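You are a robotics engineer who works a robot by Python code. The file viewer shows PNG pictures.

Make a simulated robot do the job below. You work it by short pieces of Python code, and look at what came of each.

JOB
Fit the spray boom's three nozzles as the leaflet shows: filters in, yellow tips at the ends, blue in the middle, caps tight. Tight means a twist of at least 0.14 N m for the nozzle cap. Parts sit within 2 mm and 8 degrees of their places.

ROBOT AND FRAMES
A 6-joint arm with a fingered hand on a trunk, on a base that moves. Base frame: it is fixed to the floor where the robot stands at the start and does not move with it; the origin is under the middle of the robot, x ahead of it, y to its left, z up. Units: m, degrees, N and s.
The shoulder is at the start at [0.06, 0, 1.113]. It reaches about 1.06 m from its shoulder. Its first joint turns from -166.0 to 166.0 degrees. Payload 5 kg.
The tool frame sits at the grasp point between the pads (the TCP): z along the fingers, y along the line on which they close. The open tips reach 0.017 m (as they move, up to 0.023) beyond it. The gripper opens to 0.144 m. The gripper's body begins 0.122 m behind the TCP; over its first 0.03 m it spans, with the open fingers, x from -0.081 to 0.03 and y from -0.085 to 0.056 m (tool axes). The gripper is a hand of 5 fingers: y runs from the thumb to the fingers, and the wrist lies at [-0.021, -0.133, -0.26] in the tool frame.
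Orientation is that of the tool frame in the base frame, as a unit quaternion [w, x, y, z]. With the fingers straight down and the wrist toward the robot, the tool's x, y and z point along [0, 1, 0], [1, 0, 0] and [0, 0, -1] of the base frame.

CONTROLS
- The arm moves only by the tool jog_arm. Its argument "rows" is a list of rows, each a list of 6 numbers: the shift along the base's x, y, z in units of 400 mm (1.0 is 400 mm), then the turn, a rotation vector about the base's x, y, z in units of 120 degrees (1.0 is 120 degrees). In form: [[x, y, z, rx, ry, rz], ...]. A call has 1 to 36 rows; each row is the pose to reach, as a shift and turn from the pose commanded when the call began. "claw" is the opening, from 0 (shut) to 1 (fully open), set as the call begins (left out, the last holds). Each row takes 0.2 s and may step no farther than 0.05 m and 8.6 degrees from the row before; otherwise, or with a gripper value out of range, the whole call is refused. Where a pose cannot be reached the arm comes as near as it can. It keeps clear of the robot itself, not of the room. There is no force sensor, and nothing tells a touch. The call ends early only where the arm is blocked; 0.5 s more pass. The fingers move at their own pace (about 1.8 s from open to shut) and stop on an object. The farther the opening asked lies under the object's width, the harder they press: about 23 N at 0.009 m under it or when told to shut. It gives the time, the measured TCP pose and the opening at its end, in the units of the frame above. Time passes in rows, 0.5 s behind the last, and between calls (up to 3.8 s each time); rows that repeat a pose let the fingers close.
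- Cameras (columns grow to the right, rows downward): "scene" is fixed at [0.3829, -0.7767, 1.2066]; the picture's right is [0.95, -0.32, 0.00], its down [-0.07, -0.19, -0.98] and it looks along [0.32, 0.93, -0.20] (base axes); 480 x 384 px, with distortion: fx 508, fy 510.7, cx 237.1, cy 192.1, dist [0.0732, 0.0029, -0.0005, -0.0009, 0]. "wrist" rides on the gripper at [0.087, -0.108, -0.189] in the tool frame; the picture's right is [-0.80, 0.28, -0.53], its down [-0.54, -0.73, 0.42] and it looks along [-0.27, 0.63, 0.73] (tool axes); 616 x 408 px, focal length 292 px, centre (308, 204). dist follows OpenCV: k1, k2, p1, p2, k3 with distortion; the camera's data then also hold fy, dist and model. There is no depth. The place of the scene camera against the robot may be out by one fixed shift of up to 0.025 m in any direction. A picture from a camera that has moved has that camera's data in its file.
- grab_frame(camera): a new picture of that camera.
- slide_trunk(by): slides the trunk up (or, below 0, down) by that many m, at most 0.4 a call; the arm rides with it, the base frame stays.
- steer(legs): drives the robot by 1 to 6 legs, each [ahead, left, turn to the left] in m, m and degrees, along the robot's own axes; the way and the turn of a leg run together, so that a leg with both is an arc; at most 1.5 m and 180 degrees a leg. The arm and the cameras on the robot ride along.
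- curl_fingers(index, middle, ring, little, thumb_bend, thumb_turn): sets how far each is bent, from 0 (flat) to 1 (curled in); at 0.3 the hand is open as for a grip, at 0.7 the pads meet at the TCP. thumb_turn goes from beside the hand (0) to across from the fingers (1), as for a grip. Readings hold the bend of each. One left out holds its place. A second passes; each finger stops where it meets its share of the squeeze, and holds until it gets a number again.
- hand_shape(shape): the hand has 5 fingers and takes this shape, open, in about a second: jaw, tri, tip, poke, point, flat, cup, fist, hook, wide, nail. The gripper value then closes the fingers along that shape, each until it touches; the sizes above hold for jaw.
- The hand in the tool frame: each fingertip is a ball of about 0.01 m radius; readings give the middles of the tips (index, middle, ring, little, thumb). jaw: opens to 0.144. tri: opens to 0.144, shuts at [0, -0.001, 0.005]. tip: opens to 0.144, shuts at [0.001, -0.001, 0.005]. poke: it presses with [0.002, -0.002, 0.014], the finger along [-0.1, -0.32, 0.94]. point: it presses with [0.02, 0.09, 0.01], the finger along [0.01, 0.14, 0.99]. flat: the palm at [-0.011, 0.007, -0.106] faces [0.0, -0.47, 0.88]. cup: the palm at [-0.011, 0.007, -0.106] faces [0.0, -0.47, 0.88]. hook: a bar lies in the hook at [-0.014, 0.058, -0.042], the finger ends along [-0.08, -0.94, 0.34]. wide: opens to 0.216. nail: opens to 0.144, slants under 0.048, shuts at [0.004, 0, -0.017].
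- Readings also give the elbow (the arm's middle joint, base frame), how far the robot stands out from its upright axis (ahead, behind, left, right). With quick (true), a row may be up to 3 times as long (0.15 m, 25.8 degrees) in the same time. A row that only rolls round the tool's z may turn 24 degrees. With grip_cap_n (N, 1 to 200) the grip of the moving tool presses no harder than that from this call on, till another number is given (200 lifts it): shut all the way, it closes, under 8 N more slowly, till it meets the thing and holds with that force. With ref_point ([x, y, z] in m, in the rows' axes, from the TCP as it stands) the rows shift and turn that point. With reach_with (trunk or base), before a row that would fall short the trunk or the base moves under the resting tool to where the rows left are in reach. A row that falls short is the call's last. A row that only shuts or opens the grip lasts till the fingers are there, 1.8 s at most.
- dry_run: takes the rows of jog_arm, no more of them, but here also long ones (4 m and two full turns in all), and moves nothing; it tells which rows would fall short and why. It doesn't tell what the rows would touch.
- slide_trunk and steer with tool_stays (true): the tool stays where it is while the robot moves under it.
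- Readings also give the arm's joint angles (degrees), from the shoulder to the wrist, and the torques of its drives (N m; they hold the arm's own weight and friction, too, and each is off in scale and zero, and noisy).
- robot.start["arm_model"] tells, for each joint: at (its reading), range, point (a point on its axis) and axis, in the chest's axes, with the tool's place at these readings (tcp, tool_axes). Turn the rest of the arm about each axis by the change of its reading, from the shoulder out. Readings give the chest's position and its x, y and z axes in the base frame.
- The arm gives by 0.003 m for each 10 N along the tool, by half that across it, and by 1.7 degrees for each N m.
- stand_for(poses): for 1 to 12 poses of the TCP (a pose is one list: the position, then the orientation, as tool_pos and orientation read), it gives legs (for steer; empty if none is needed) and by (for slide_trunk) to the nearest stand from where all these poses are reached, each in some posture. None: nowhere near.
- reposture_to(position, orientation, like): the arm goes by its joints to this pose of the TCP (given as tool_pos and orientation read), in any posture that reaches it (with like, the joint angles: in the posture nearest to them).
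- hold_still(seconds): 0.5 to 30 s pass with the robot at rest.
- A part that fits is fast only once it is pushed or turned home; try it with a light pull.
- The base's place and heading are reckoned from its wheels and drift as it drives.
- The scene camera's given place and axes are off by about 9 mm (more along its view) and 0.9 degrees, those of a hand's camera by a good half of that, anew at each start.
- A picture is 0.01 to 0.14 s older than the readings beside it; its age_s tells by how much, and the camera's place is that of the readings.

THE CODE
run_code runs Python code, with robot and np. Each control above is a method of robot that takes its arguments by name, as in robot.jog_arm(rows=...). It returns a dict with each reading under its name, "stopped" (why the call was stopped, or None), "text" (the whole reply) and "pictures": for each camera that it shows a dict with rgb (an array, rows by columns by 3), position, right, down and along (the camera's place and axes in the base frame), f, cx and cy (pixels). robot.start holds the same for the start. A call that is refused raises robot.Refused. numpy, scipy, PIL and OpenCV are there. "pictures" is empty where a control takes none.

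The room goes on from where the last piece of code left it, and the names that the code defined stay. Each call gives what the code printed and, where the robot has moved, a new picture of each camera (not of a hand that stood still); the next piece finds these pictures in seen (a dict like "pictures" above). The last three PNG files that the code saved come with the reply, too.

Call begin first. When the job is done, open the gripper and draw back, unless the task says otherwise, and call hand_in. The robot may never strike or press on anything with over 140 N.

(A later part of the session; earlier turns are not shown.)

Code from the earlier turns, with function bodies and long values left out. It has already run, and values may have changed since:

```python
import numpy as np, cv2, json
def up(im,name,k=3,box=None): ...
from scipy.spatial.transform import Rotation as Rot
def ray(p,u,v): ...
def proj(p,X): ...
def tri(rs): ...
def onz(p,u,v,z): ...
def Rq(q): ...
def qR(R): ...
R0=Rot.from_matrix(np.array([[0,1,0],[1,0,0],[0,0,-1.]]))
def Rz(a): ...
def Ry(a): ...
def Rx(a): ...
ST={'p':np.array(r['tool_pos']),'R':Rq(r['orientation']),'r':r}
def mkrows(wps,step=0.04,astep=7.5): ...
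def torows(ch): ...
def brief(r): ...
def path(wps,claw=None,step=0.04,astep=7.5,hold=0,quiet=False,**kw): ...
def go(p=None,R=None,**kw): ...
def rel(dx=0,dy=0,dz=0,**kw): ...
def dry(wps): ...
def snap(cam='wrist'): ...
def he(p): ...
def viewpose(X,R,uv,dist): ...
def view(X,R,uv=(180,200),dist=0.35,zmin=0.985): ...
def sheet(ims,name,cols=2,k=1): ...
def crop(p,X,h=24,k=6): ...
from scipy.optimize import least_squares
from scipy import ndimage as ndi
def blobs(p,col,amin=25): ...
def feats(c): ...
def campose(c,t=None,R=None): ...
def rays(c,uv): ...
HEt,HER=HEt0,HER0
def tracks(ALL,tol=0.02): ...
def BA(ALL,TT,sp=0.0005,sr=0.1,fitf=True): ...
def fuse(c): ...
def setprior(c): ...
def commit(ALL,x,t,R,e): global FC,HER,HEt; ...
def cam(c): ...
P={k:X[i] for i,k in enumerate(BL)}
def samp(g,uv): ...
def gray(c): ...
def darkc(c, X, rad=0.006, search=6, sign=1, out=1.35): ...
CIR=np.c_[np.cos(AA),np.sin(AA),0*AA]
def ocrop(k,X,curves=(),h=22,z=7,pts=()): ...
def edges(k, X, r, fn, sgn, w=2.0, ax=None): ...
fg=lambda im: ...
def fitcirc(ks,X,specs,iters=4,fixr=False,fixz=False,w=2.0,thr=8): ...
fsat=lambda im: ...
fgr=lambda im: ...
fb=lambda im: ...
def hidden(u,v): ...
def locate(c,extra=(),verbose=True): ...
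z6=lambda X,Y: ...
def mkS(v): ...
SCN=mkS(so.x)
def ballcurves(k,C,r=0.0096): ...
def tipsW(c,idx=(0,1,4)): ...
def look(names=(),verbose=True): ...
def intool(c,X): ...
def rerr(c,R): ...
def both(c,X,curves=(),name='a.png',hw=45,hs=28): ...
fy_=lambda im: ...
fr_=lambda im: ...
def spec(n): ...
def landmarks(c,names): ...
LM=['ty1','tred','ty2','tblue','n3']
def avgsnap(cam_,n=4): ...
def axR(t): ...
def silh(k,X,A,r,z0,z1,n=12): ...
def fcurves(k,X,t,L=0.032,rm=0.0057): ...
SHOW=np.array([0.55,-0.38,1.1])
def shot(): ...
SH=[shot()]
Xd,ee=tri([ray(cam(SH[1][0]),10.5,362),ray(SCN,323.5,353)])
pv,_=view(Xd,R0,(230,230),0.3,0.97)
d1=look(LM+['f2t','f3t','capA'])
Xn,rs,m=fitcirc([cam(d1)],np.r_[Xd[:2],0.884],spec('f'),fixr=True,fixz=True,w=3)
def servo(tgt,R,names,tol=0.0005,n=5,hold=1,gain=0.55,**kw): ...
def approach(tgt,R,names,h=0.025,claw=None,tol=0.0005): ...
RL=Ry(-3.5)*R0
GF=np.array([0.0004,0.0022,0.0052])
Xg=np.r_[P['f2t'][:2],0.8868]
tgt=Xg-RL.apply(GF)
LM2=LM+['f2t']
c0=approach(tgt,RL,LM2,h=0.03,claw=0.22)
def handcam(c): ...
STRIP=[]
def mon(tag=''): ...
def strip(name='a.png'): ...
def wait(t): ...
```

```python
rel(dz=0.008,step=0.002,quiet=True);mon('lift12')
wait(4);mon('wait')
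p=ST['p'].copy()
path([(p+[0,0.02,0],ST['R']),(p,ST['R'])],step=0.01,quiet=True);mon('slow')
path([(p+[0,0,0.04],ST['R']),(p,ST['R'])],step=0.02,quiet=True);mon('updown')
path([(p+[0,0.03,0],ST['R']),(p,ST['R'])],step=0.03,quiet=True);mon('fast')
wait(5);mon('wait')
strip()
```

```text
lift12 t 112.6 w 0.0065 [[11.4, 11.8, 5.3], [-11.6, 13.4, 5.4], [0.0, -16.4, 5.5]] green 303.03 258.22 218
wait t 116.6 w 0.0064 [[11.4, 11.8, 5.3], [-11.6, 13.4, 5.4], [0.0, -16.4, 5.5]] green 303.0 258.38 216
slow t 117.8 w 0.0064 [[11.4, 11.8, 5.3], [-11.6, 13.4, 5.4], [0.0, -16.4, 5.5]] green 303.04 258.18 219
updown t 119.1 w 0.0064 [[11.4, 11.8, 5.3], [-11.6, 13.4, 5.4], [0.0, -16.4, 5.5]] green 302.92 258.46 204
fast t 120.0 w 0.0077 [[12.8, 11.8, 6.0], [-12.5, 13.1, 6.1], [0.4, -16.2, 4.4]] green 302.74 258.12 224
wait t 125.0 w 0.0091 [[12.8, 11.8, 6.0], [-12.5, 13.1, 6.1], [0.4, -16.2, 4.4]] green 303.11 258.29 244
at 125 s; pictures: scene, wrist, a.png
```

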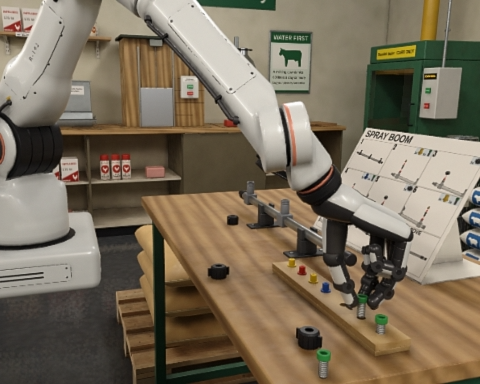

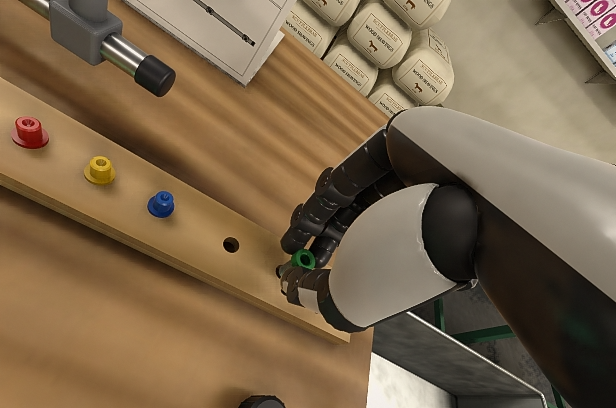

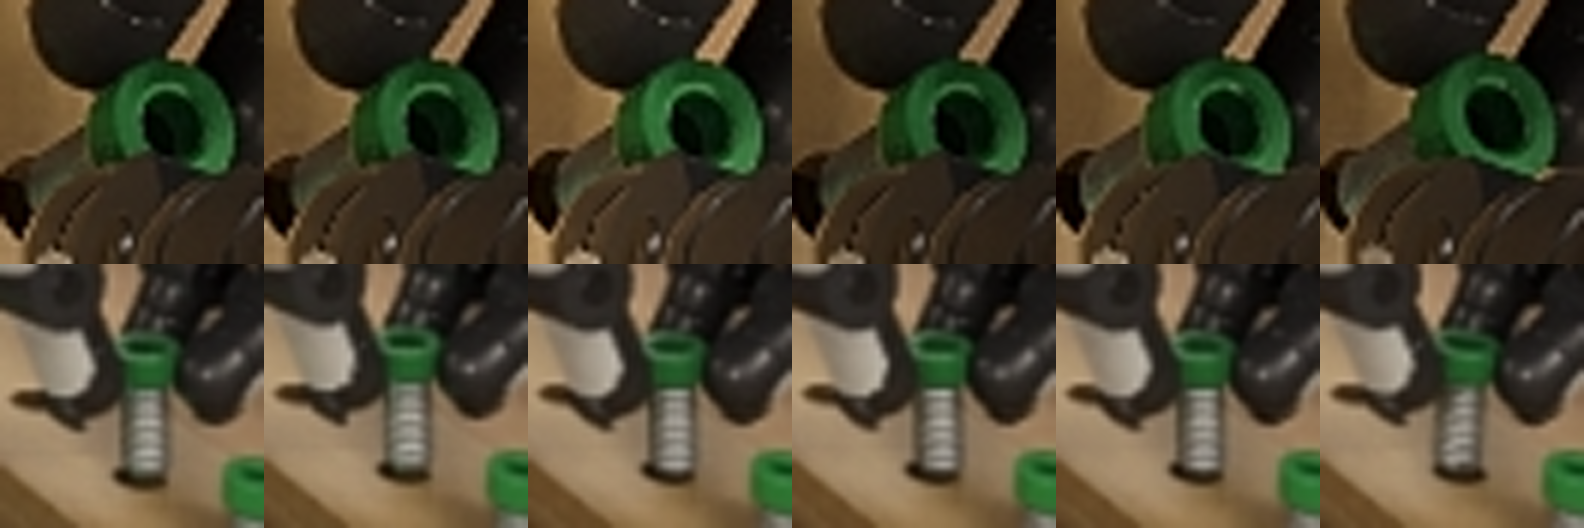

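```python
go(grip_cap_n=1.5,claw=0.0,hold=2,quiet=True);mon('1.5N')
wait(4);mon('wait')
path([(p+[0,0.02,0],ST['R']),(p,ST['R'])],step=0.01,quiet=True);mon('slow')
path([(p+[0,0,0.04],ST['R']),(p,ST['R'])],step=0.02,quiet=True);mon('updown')
path([(p+[0,0.03,0],ST['R']),(p,ST['R'])],step=0.03,quiet=True);mon('fast')
wait(5);mon('wait')
strip()
```

```text
1.5N t 126.0 w 0.0069 [[11.6, 13.1, 5.9], [-12.3, 12.4, 5.2], [0.5, -17.8, 5.0]] green 302.91 258.62 233
wait t 130.0 w 0.0073 [[11.6, 13.1, 5.9], [-12.6, 14.3, 5.2], [0.5, -17.8, 5.0]] green 303.15 258.31 228
slow t 131.1 w 0.0073 [[11.6, 13.1, 5.9], [-12.6, 14.3, 5.2], [0.5, -17.8, 5.0]] green 303.11 258.19 225
updown t 132.3 w 0.0073 [[11.6, 13.1, 5.9], [-12.6, 14.3, 5.2], [0.5, -17.8, 5.0]] green 303.21 258.08 223
fast t 133.2 w 0.0073 [[11.6, 13.1, 5.9], [-12.6, 14.3, 5.2], [0.5, -17.8, 5.0]] green 303.29 258.04 218
wait t 138.2 w 0.0073 [[11.6, 13.1, 5.9], [-12.6, 14.3, 5.2], [0.5, -17.8, 5.0]] green 303.19 258.2 225
at 138 s; pictures: scene, wrist, a.png
```

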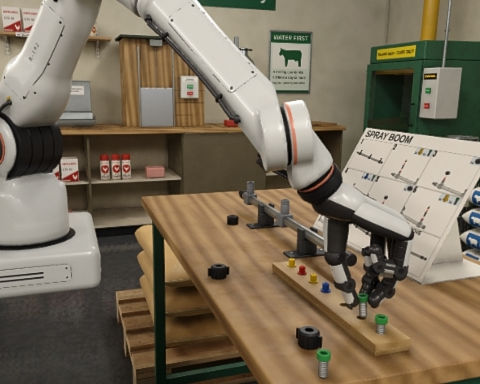

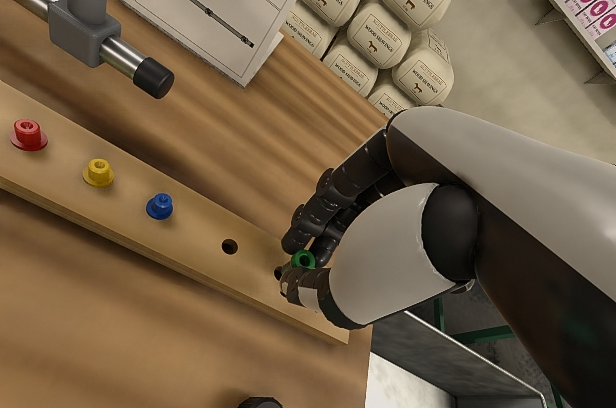

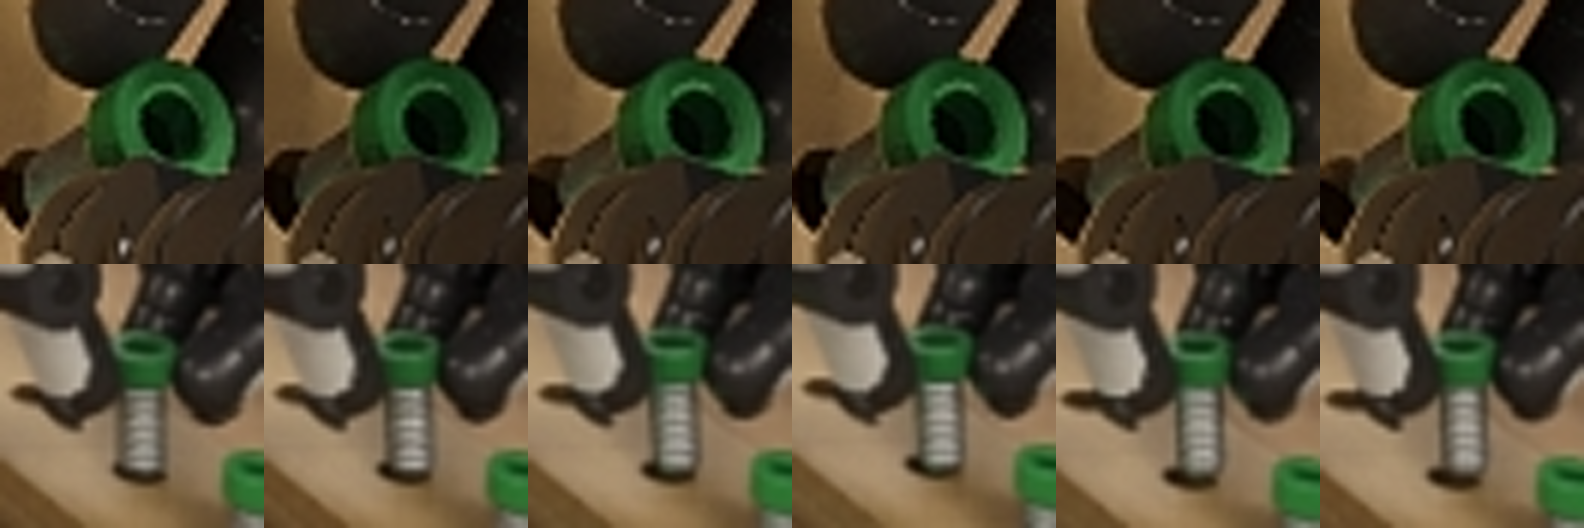

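```python
fwood=lambda im:(im[...,0].astype(float)-im[...,2])
def search(g,a,nr,sgn,w):
    ss=np.arange(-w-0.5,w+0.51,0.1);pr=ndi.map_coordinates(g,[a[:,None,1]+nr[:,None,1]*ss,a[:,None,0]+nr[:,None,0]*ss],order=3,mode='nearest')
    gr=(pr[:,10:]-pr[:,:-10])*sgn if sgn else np.abs(pr[:,10:]-pr[:,:-10]);j=gr.argmax(1);s_=ss[5:-5][j];st=gr.max(1);st[(j==0)|(j==gr.shape[1]-1)]=0
    return a+nr*s_[:,None],st
def circ_el(k,X,A,r,z,side=None):
    # points and outward 3D normals of a circle; side: keep the arc that is an outline (-1 lower end, +1 upper end)
    ax=A.apply([0,0,1.]);C=A.apply(CIR);Q=X+ax*z+C*r
    a=proj(k,Q);tg=np.roll(a,-1,0)-np.roll(a,1,0);nr=np.c_[tg[:,1],-tg[:,0]];nr/=np.linalg.norm(nr,axis=1,keepdims=True);nr*=np.sign(((a-a.mean(0))*nr).sum(1))[:,None]
    keep=np.ones(len(a),bool)
    if side:
        da=proj(k,X+ax*(z+0.001))-proj(k,X+ax*z);keep=(nr@da)*side>0
    return a,nr,keep
def line_el(k,X,A,r,z0,z1,n=10):
    L1,L2=silh(k,X,A,r,z0,z1,n);a1,a2=proj(k,L1),proj(k,L2);d=a1[-1]-a1[0];nr=np.array([d[1],-d[0]]);nr/=np.linalg.norm(nr);nr*=np.sign(nr@(a1-a2).mean(0))
    return np.r_[a1,a2],np.r_[[nr]*n,[-nr]*n],np.ones(2*n,bool)
def dark_mask(k,a,nr,thr,both_=False):
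    # an outline point counts only if the outside is no finger
    q=a+nr*2.2;im=k['rgb'].astype(float);return samp(im[...,0],q)>thr
def filter_model(k,X,A,scene):
    E=[]
    if not scene:
        E.append(circ_el(k,X,A,0.0047,0)+(fg,1,12,'green'))
        E.append(circ_el(k,X,A,0.009,-0.0068,-1)+(fgr,-1,8,'wood'))
        E.append(line_el(k,X,A,0.009,-0.001,-0.0065,4)+(fgr,-1,8,'wood'))
        E.append(line_el(k,X,A,RM,-0.017,-LF+0.002)+(fg,1,10,'wood'))
        E.append(circ_el(k,X,A,RM,-LF+0.0015,-1)+(fg,1,10,'wood'))
    else:
        E.append(line_el(k,X,A,RM,-0.016,-LF+0.002)+(fwood,1,8,'wood'))
        a,nr,kp=circ_el(k,X,A,0.009,-0.0073,-1);kp&=np.abs(nr[:,1])>0.97;E.append((a,nr,kp,fgr,-1,8,None))
    return E
RM,LF=0.0057,0.032
def fitpart(model,w,s_,X0,t0=(0,0),sz=0.0007,name='a.png',ctr=0.012,sxy=0.003,st_=8):
    ks=[(cam(w),False,0.3)]+([(cam(s_),True,0.3)] if s_ is not None else [])
    v0=np.r_[np.array(X0)*1000,t0];v=v0.copy();G={}
    for it,wd in enumerate((2.2,1.8,1.2,1.0)):
        OB=[]
        for k,sc,sg in ks:
            o=[]
            for a,nr,kp,fn,sgn,thr,bg in model(k,v[:3]/1000,axR(v[3:]),sc):
                q,st=search(fn(k['rgb']),a,nr,sgn,wd);ok=kp&(st>thr);im=k['rgb'].astype(float);qo=q+nr*1.8;qi=q-nr*1.8
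                if bg=='wood': ok&=(samp(im[...,0],qo)>75)&(samp(im[...,0]-im[...,2],qo)>30)
                if bg=='green': ok&=samp(im[...,1]-im[...,0],q+nr*1.3)>15
                if callable(bg): ok&=bg(im,qo,qi)
                o.append((q,nr,ok))
            OB.append(o)
        def res(v):
            R_=[]
            for (k,sc,sg),o in zip(ks,OB):
                for el,(q,nr,ok) in zip(model(k,v[:3]/1000,axR(v[3:]),sc),o):
                    r_=((el[0]-q+(SB if sc else 0))*nr).sum(1)[ok]/sg;R_.append(np.sign(r_)*np.sqrt(np.log1p(r_*r_))*0.6)
            return np.concatenate(R_+[(v-v0)/np.r_[sxy*1000,sxy*1000,sz*1000,st_,st_]])
        so=least_squares(res,v);v=so.x
    sd=np.sqrt(np.diag(np.linalg.inv(so.jac.T@so.jac)));X,A=v[:3]/1000,axR(v[3:]);ims=[]
    for (k,sc,sg),o in zip(ks,OB):
        cu=X-A.apply([0,0,ctr]);u,vv=np.round(proj(k,cu)).astype(int);h,z=24,13;im=crop(k,(u,vv),h,z).copy();ims.append(im.copy())
        for el,(q,nr,ok) in zip(model(k,X,A,sc),o):
            for a_ in el[0][el[2]]+(SB if sc else 0): cv2.circle(im,tuple(np.round((a_-[u-h,vv-h]+.5)*z-.5).astype(int).tolist()),1,(255,0,255),-1)
            for a_ in q[ok]: cv2.circle(im,tuple(np.round((a_-[u-h,vv-h]+.5)*z-.5).astype(int).tolist()),2,(0,255,255),-1)
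        ims.append(im)
    if name: sheet(ims,name,2)
    print('fit top in tool',(intool(w,X)*1000).round(2),'tilt',v[3:].round(1),'sd',sd.round(2),'n',[[int(x[2].sum()) for x in o] for o in OB])
    return X,A
SB=np.array([0.,0.])
Ft=intool(c0,P['f2t']);print(Ft)
go(p+[0,0.0,0.03],step=0.01,hold=1)
def look2(names,n=2):
    c=avgsnap('wrist',n);setprior(c);locate(c,landmarks(c,names))
    if 'fp' not in c: c['fp'],c['fR']=c['cp'],c['cR']
    return c
w=look2(LM);s_=avgsnap('scene')
X_,A_=fitpart(filter_model,w,s_,w['fp']+w['fR'].apply(Ft))
```

```text
[0.00039699 0.00272466 0.00084482]
t 139.1 pos [0.7858, -0.1163, 0.935] err mm [-0.6  0.1  0.8] rot err [0.1  0.15 0.23] w 0.0073 stop None
locate n 57 corr [ 0.25 -0.31 -0.02  0.01 -0.03 -0.06] sd [0.16 0.11 0.28] med 0.3 true-cmd mm [ 0.1 -0.1  0.3]
fit top in tool [-0.11  1.47  1.44] tilt [-2.  -4.6] sd [0.2  0.13 0.23 0.34 0.51] n [[39, 6, 0, 10, 15], [20, 9]]
at 139 s; pictures: scene, wrist, a.png
```

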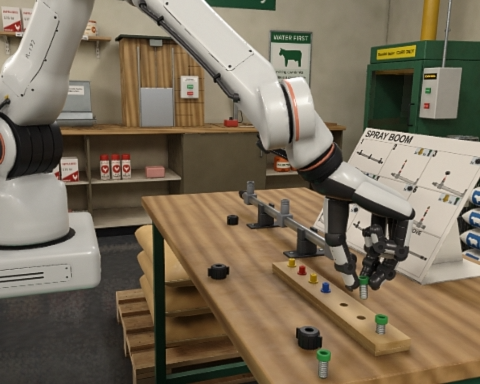

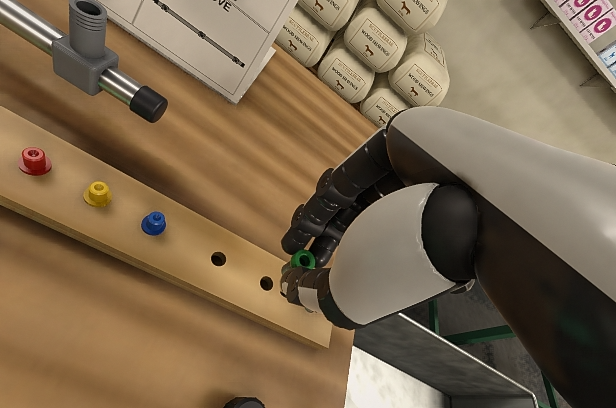

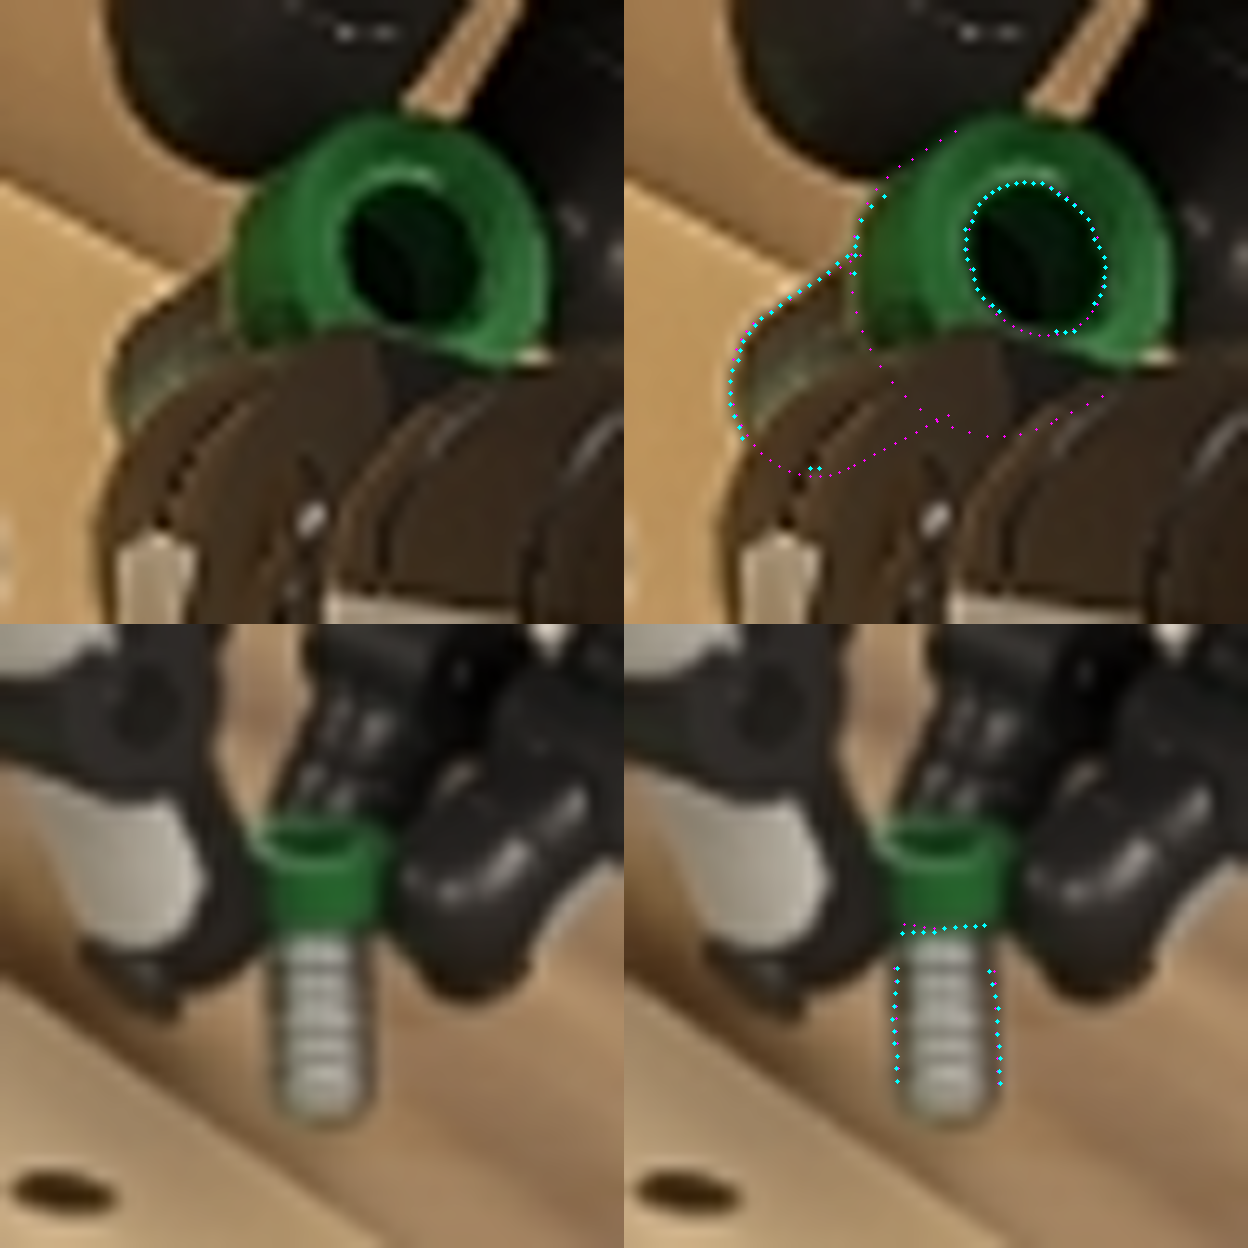

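```python
Fin=(intool(w,X_),w['fR'].inv()*A_)
Xc,Ac=fitpart(filter_model,d1,SH[1][1],P['fd'],sz=0.0003);print(Xc)
Xc,Ac=fitpart(filter_model,d1,None,P['fd'],sz=0.0003,name=None);print(Xc)
Xc,Ac=fitpart(filter_model,w,None,w['fp']+w['fR'].apply(Fin[0]),sz=0.0003,name=None);print(Xc)
```

```text
fit top in tool [52.91 42.05 89.11] tilt [-1.1 -0.7] sd [0.18 0.11 0.24 0.46 0.67] n [[48, 17, 8, 11, 9], [20, 6]]
[ 0.66773125 -0.22201068  0.88360971]
fit top in tool [53.   41.8  88.76] tilt [-0.   1.4] sd [0.2  0.12 0.3  0.52 0.55] n [[48, 17, 8, 19, 14]]
[ 0.66748248 -0.22192328  0.88395649]
fit top in tool [-0.11  1.48  1.46] tilt [-1.9 -4.3] sd [0.24 0.16 0.3  0.36 0.55] n [[39, 6, 0, 10, 14]]
[ 0.78805899 -0.11652862  0.93314445]
at 139 s; pictures: a.png
```

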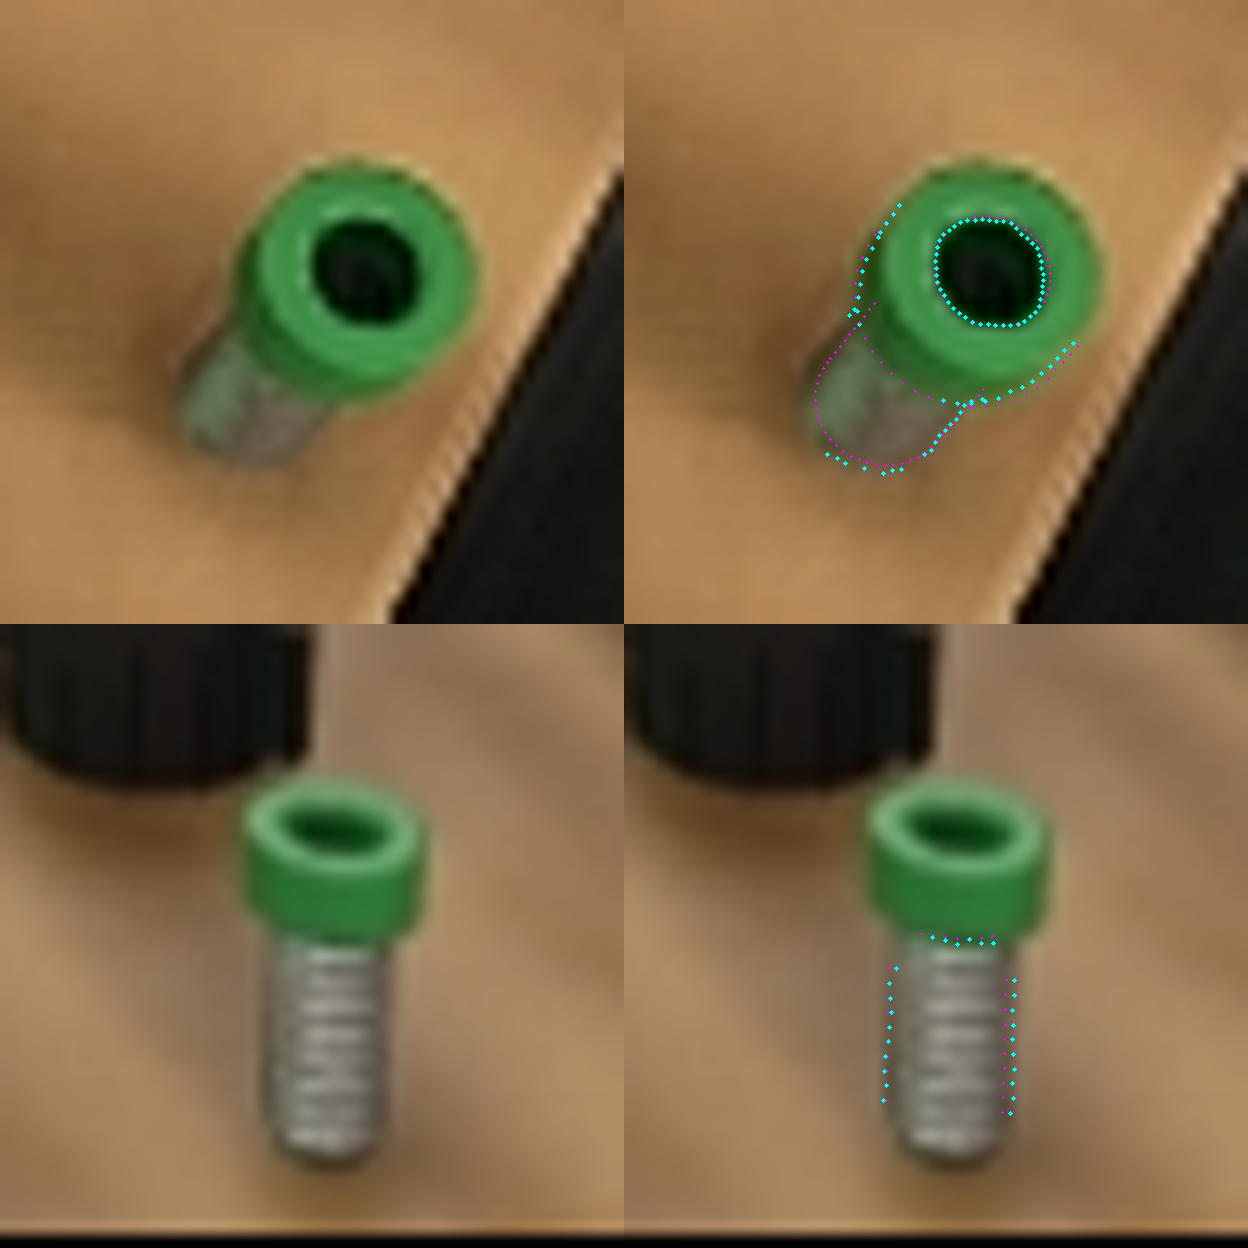

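```python
RM=0.006
X_,A_=fitpart(filter_model,w,s_,X_,name=None,sz=0.0004)
Fin=(intool(w,X_),w['fR'].inv()*A_)
def upright(R,Ain):
    # tool orientation nearest R for which the held part stands upright
    ax=(R*Ain).apply([0,0,1.]);v=np.cross(ax,[0,0,1.]);return Rot.from_rotvec(v/np.linalg.norm(v)*np.arcsin(np.linalg.norm(v)))*R
RU=upright(RL,Fin[1]);print(np.degrees((RU*R0.inv()).as_rotvec()))
dry([([0.79,-0.1,0.995],RU),([0.80,0.3,0.995],RU),([0.81,0.6,0.995],RU),([0.86,0.61,0.995],RU),([0.86,0.61,0.955],RU)])
path([([0.786,-0.116,0.995],RU)],step=0.015,quiet=True);mon('up')
path([([0.79,0.25,0.995],RU)],step=0.02,quiet=True);mon('mid')
r=path([([0.81,0.61,0.995],RU)],step=0.02,hold=1);mon('there');print(r['joint angles'])
w=look2(['n1','capC']);s_=avgsnap('scene')
X_,A_=fitpart(filter_model,w,None,w['fp']+w['fR'].apply(Fin[0]),sz=0.0003)
strip('b.png')
```

```text
fit top in tool [-0.12  1.49  1.48] tilt [-2.6 -4.3] sd [0.19 0.12 0.21 0.33 0.48] n [[39, 6, 0, 10, 13], [20, 9]]
[ 2.55483422  0.74298384 -0.07805725]
every row is in reach
fingertips at the last pose, as now bent (base frame): [[0.872, 0.622, 0.949], [0.873, 0.598, 0.949], [0.85, 0.571, 1.036], [0.849, 0.554, 1.045], [0.841, 0.61, 0.95]]
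up t 140.4 w 0.0073 [[11.6, 13.1, 5.9], [-12.6, 14.3, 5.2], [0.5, -17.8, 5.0]] green 302.83 258.3 230
mid t 145.2 w 0.0073 [[11.6, 13.1, 5.9], [-12.6, 14.3, 5.2], [0.5, -17.8, 5.0]] green 302.56 258.4 278
t 150.3 pos [0.8096, 0.6087, 0.9933] err mm [-0.4 -1.3 -1.7] rot err [ 0.28 -0.02  0.08] w 0.0073 stop None
there t 150.3 w 0.0073 [[11.6, 13.1, 5.9], [-12.6, 14.3, 5.2], [0.5, -17.8, 5.0]] green 302.75 258.27 251
[-38.5, 17.0, 0.0, 105.0, -48.6, 38.4, 58.4]
locate n 44 corr [-0.02  0.38  0.18 -0.02 -0.04  0.04] sd [0.18 0.18 0.18] med 0.11 true-cmd mm [-0.6 -0.1 -0.6]
fit top in tool [0.01 1.55 1.47] tilt [-0.5  2.6] sd [0.2  0.15 0.3  0.54 1.16] n [[41, 0, 0, 0, 6]]
at 150 s; pictures: scene, wrist, a.png, b.png
```

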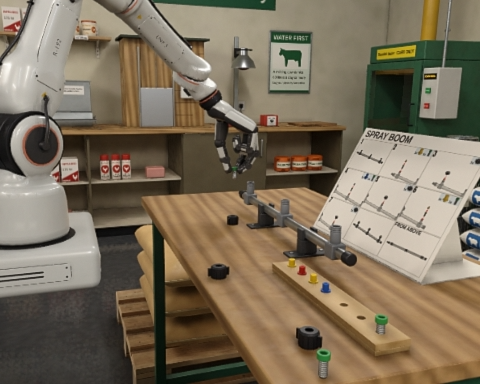

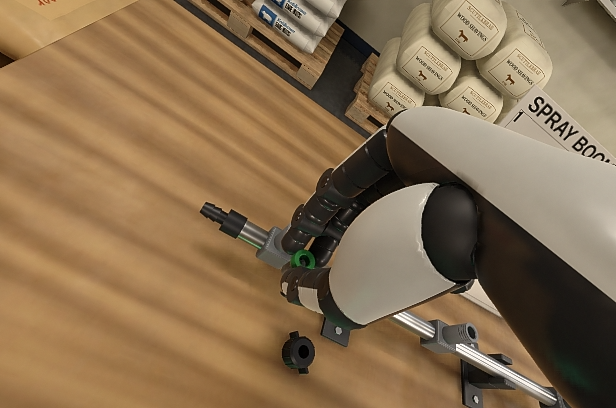

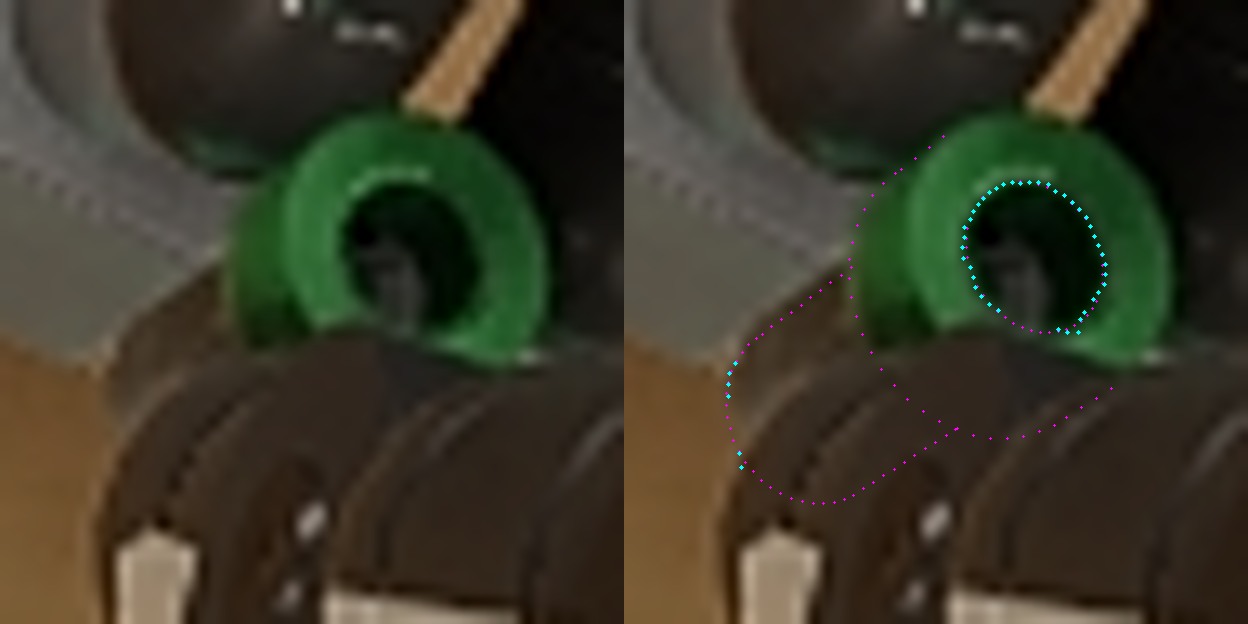

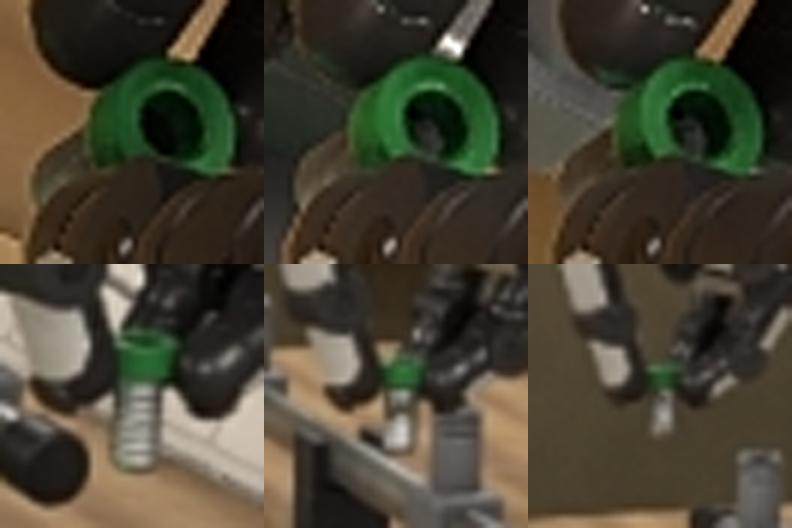

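```python
def bottom_tool(Fin,L): return Fin[0]-Fin[1].apply([0,0,L])
Bt=bottom_tool(Fin,LF);print(Bt)
def tool_for(Xw,R,Pt): return np.array(Xw)-R.apply(Pt)
tg=tool_for(P['n1']+[0,0,0.015],RU,Bt)
go(tg,RU,step=0.015,hold=1)
w=look2(['n2','capC']);print('bottom-nozzle',((w['fp']+w['fR'].apply(Bt)-P['n1'])*1000).round(1),rerr(w,RU).round(2))
Xn,rs,m=fitcirc([cam(w)],P['n1'],spec('n'),fixr=True,fixz=True);print((Xn-P['n1'])*1000,m)
Xw=w['fp']+w['fR'].apply(Fin[0]);Aw=w['fR']*Fin[1]
both(w,P['n1']+[0,0,0.015],[P['n1']+CIR*0.0069,P['n1']+CIR*0.011,Xw+Aw.apply(CIR*0.0047),Xw+Aw.apply(CIR*RM-[0,0,LF-0.0015])],hw=35,hs=20)
```

```text
[-0.00154795  0.00190566  0.03344179]
t 151.5 pos [0.8575, 0.6109, 0.9965] err mm [-1.   0.4 -1.1] rot err [ 0.12 -0.02  0.08] w 0.0073 stop None
locate n 24 corr [0.13 0.2  0.33 0.   0.11 0.07] sd [0.22 0.3  0.31] med 0.22 true-cmd mm [-0.3  0.3 -0.5]
bottom-nozzle [-0.4  0.4 14.5] [0.14 0.21 0.15]
[-3.83987234e-01 -2.66429403e-02 -1.76104475e-06] 0.2047467882597031
at 152 s; pictures: scene, wrist, a.png
```

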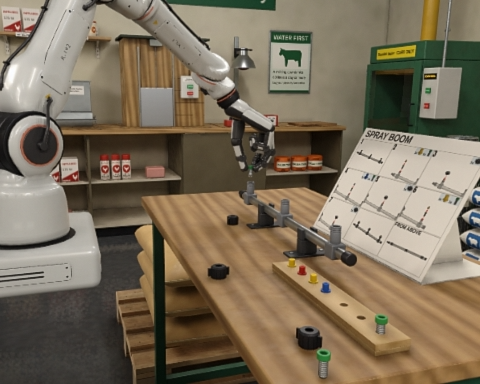

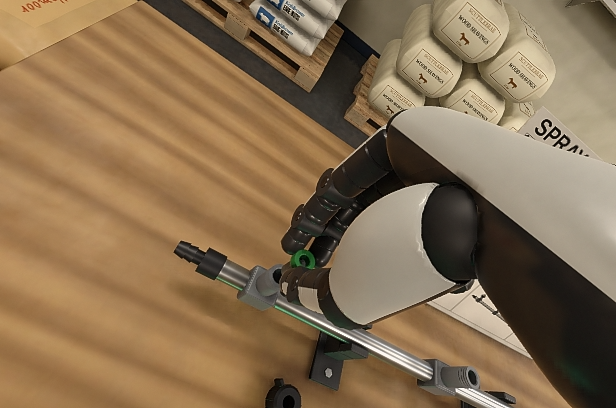

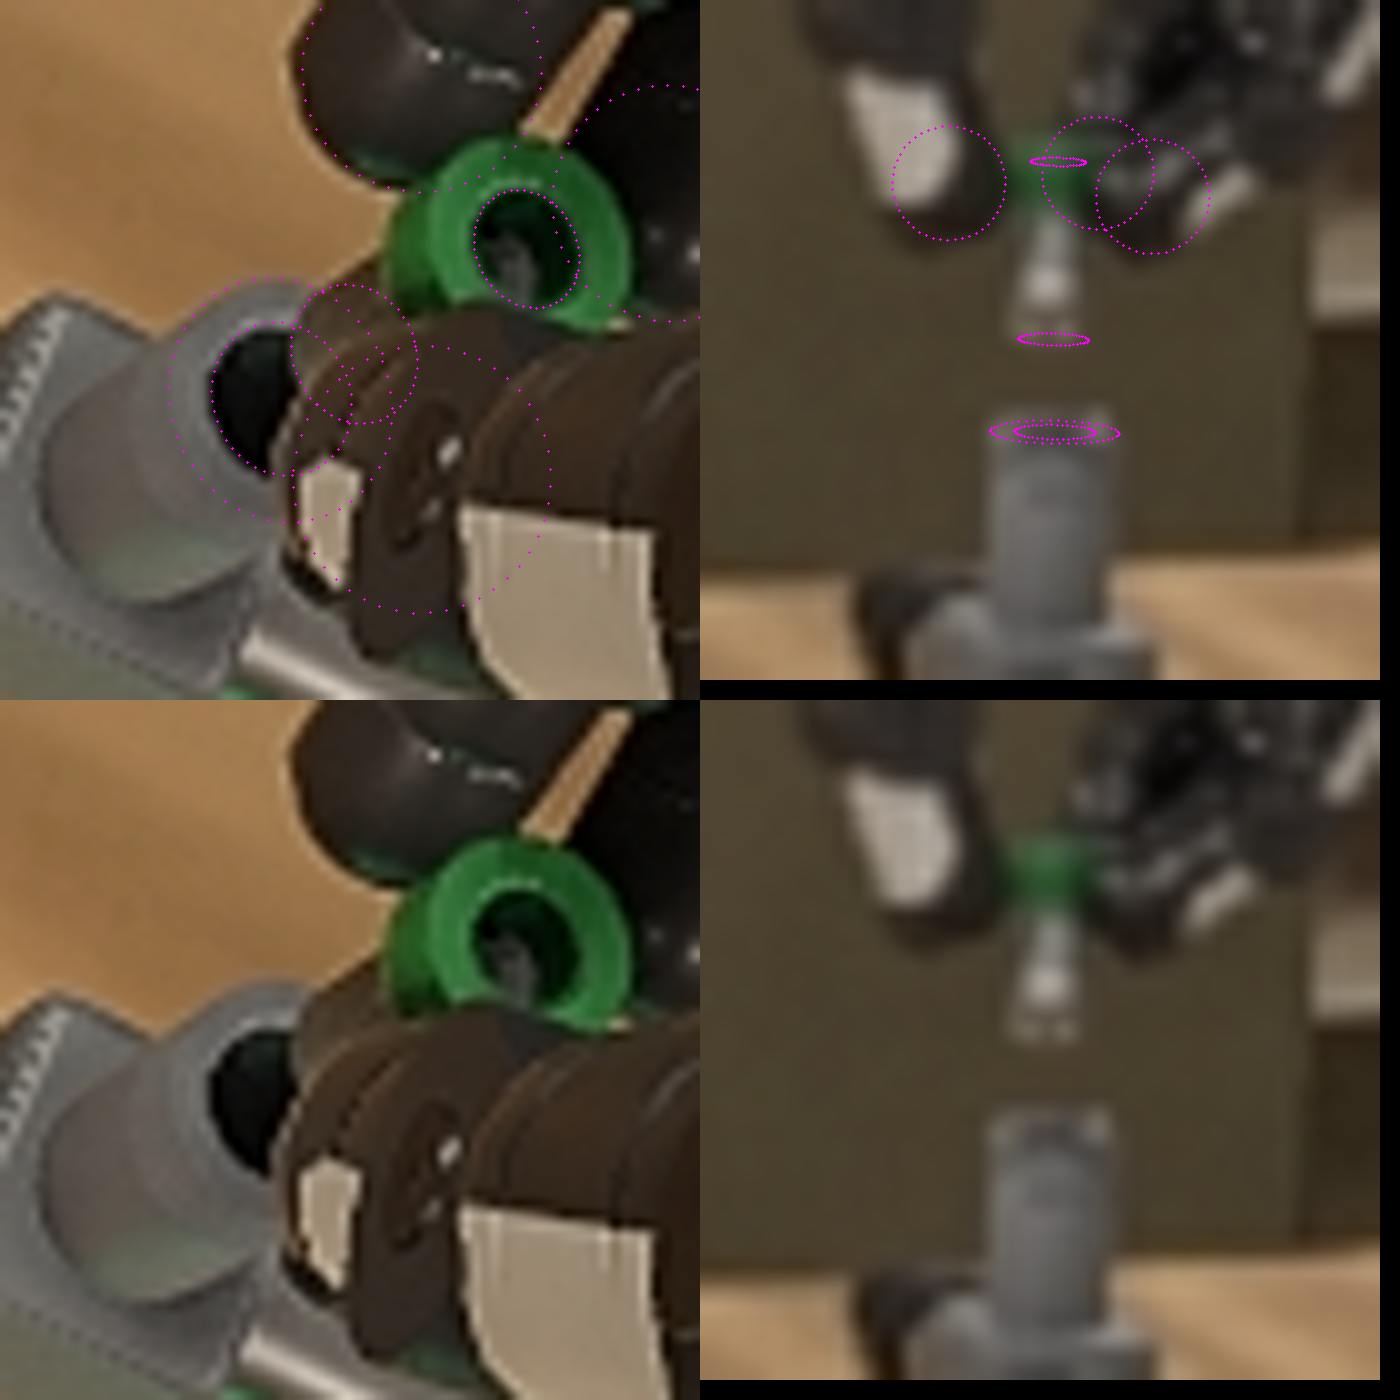

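```python
def off(Pt,Xw,names,n=1):
    w=look(names,False);d=w['fp']+w['fR'].apply(Pt)-Xw;print('  off',(d*1000).round(1));return w,d
N1=['n1','n2','capC']
w,d=off(Bt,P['n1'],N1)
go(ST['p']-[d[0]*0.5,d[1]*0.5,d[2]-0.0025],step=0.004,hold=1,quiet=True)
w,d=off(Bt,P['n1'],N1);mon('above')
if np.abs(d[:2]).max()<0.0007:
    rel(dz=-0.0075,step=0.002,hold=1,quiet=True);w,d=off(Bt,P['n1'],['n2']);mon('in5')
strip()
```

```text
off [-0.3  0.4 14.6]
  off [-0.6 -0.1  3. ]
above t 152.9 w 0.0073 [[11.6, 13.1, 5.9], [-12.6, 14.3, 5.2], [0.5, -17.8, 5.0]] green 303.27 258.32 245
  off [-1.1  0.4 -4.9]
in5 t 154.1 w 0.0073 [[11.6, 13.1, 5.9], [-12.6, 14.3, 5.2], [0.5, -17.8, 5.0]] green 303.02 258.25 252
at 154 s; pictures: scene, wrist, a.png
```

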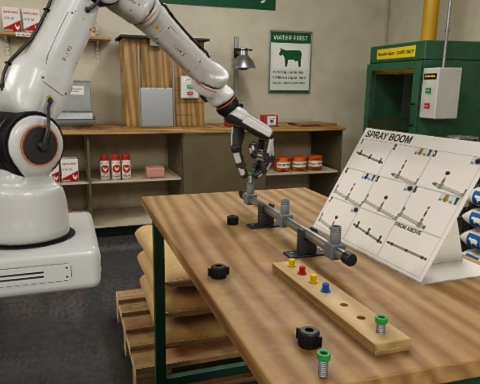

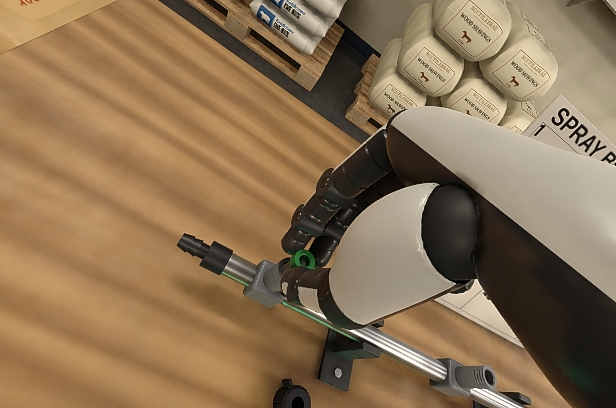

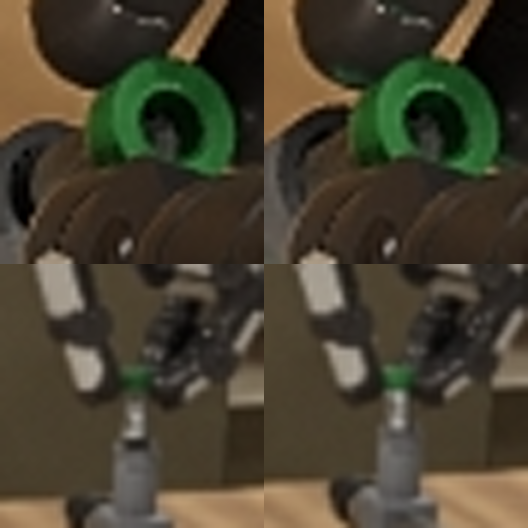

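```python
go(ST['p']+[0.0005,0,-0.0125],step=0.002,hold=1,quiet=True);w,d=off(Bt,P['n1'],['n2']);mon('in17')
go(claw=0.2,hold=2,quiet=True);mon('open')
w=look(['n2'])
both(w,P['n1']+[0,0,0.005],[P['n1']+CIR*0.011,P['n1']+[0,0,0.0075]+CIR*0.009],hw=35,hs=20)
strip('b.png')
```

```text
off [  1.    0.  -16.6]
in17 t 155.8 w 0.0077 [[11.6, 13.1, 5.9], [-12.8, 13.3, 5.2], [0.5, -17.8, 5.0]] green 302.87 258.39 252
open t 157.6 w 0.0283 [[12.6, 24.5, 6.8], [-11.9, 24.1, 5.9], [0.3, -26.4, 3.6]] green 296.84 265.18 327
locate n 48 corr [-0.2   0.4   0.42 -0.05 -0.03  0.09] sd [0.18 0.19 0.15] med 0.23 true-cmd mm [0.3 0.2 0. ]
at 158 s; pictures: scene, wrist, a.png, b.png
```

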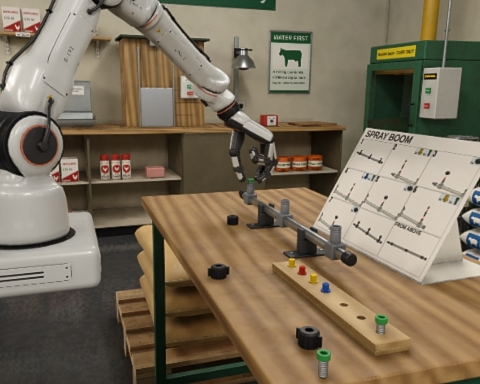

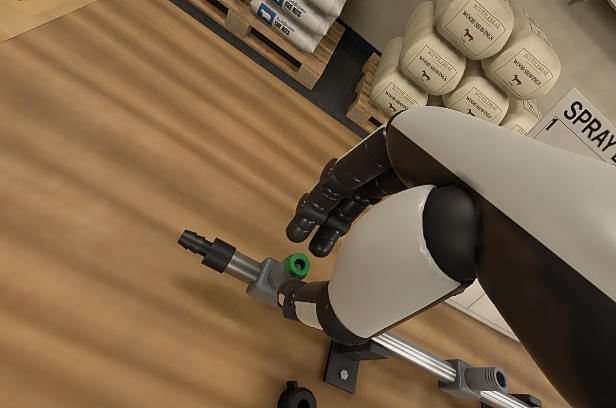

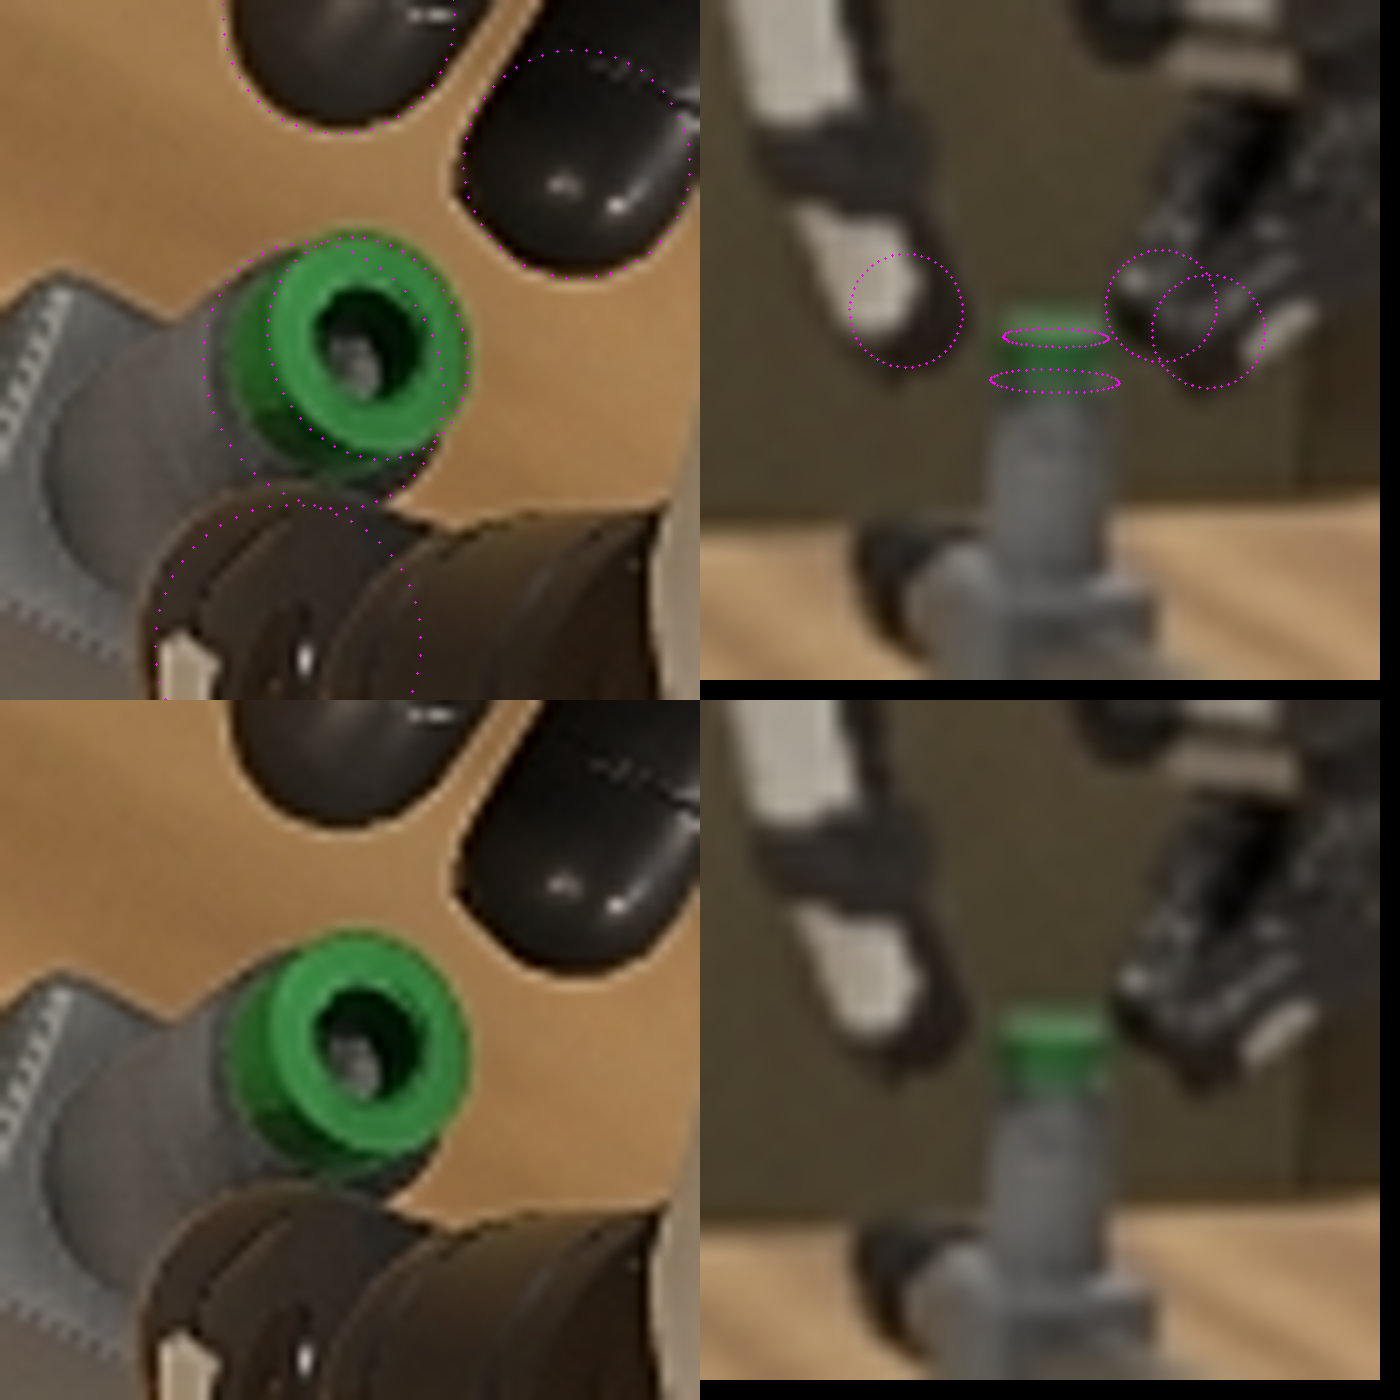

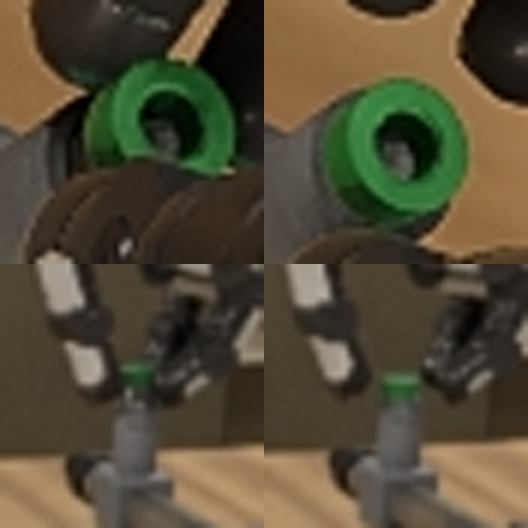

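```python
def survey(X,names,yaws=(0,50,-25),zmin=1.01,claw=None,uv=(235,215)):
    out=[]
    for y in yaws:
        p_,R_=view(X,Rz(y)*R0,uv,0.27,zmin)
        go(p_,R_,hold=1,quiet=True,claw=claw);out.append(look(names))
    return out
rel(dz=0.05,step=0.015,quiet=True)
sv=survey(P['n1']+[0,0,0.008],['n2','capC'])
Xn,rs,m=fitcirc([cam(k) for k in sv],P['n1']+[0,0,0.008],spec('f'),fixr=True);print(Xn,(Xn-P['n1'])*1000,m);P['fn1']=Xn
sheet([ocrop(cam(k),Xn,[Xn+CIR*0.009,Xn+CIR*0.0047,P['n1']+CIR*0.011],22,10) for k in sv],'a.png',3)
```

```text
locate n 33 corr [-0.81  0.18 -0.19  0.07 -0.05  0.1 ] sd [0.14 0.15 0.18] med 0.16 true-cmd mm [-1.1  0.2  0.2]
locate n 32 corr [ 0.18  0.3  -0.11  0.01 -0.1   0.02] sd [0.14 0.13 0.2 ] med 0.27 true-cmd mm [-0.3 -0.1  0.7]
locate n 104 corr [-0.42  1.54 -0.62  0.04 -0.03  0.09] sd [0.18 0.18 0.16] med 0.18 true-cmd mm [-0.1  1.4 -0. ]
[0.8607422  0.6108078  0.95619232] [0.75844842 0.37462649 7.0883932 ] 0.29436233423014474
at 164 s; pictures: scene, wrist, a.png
```

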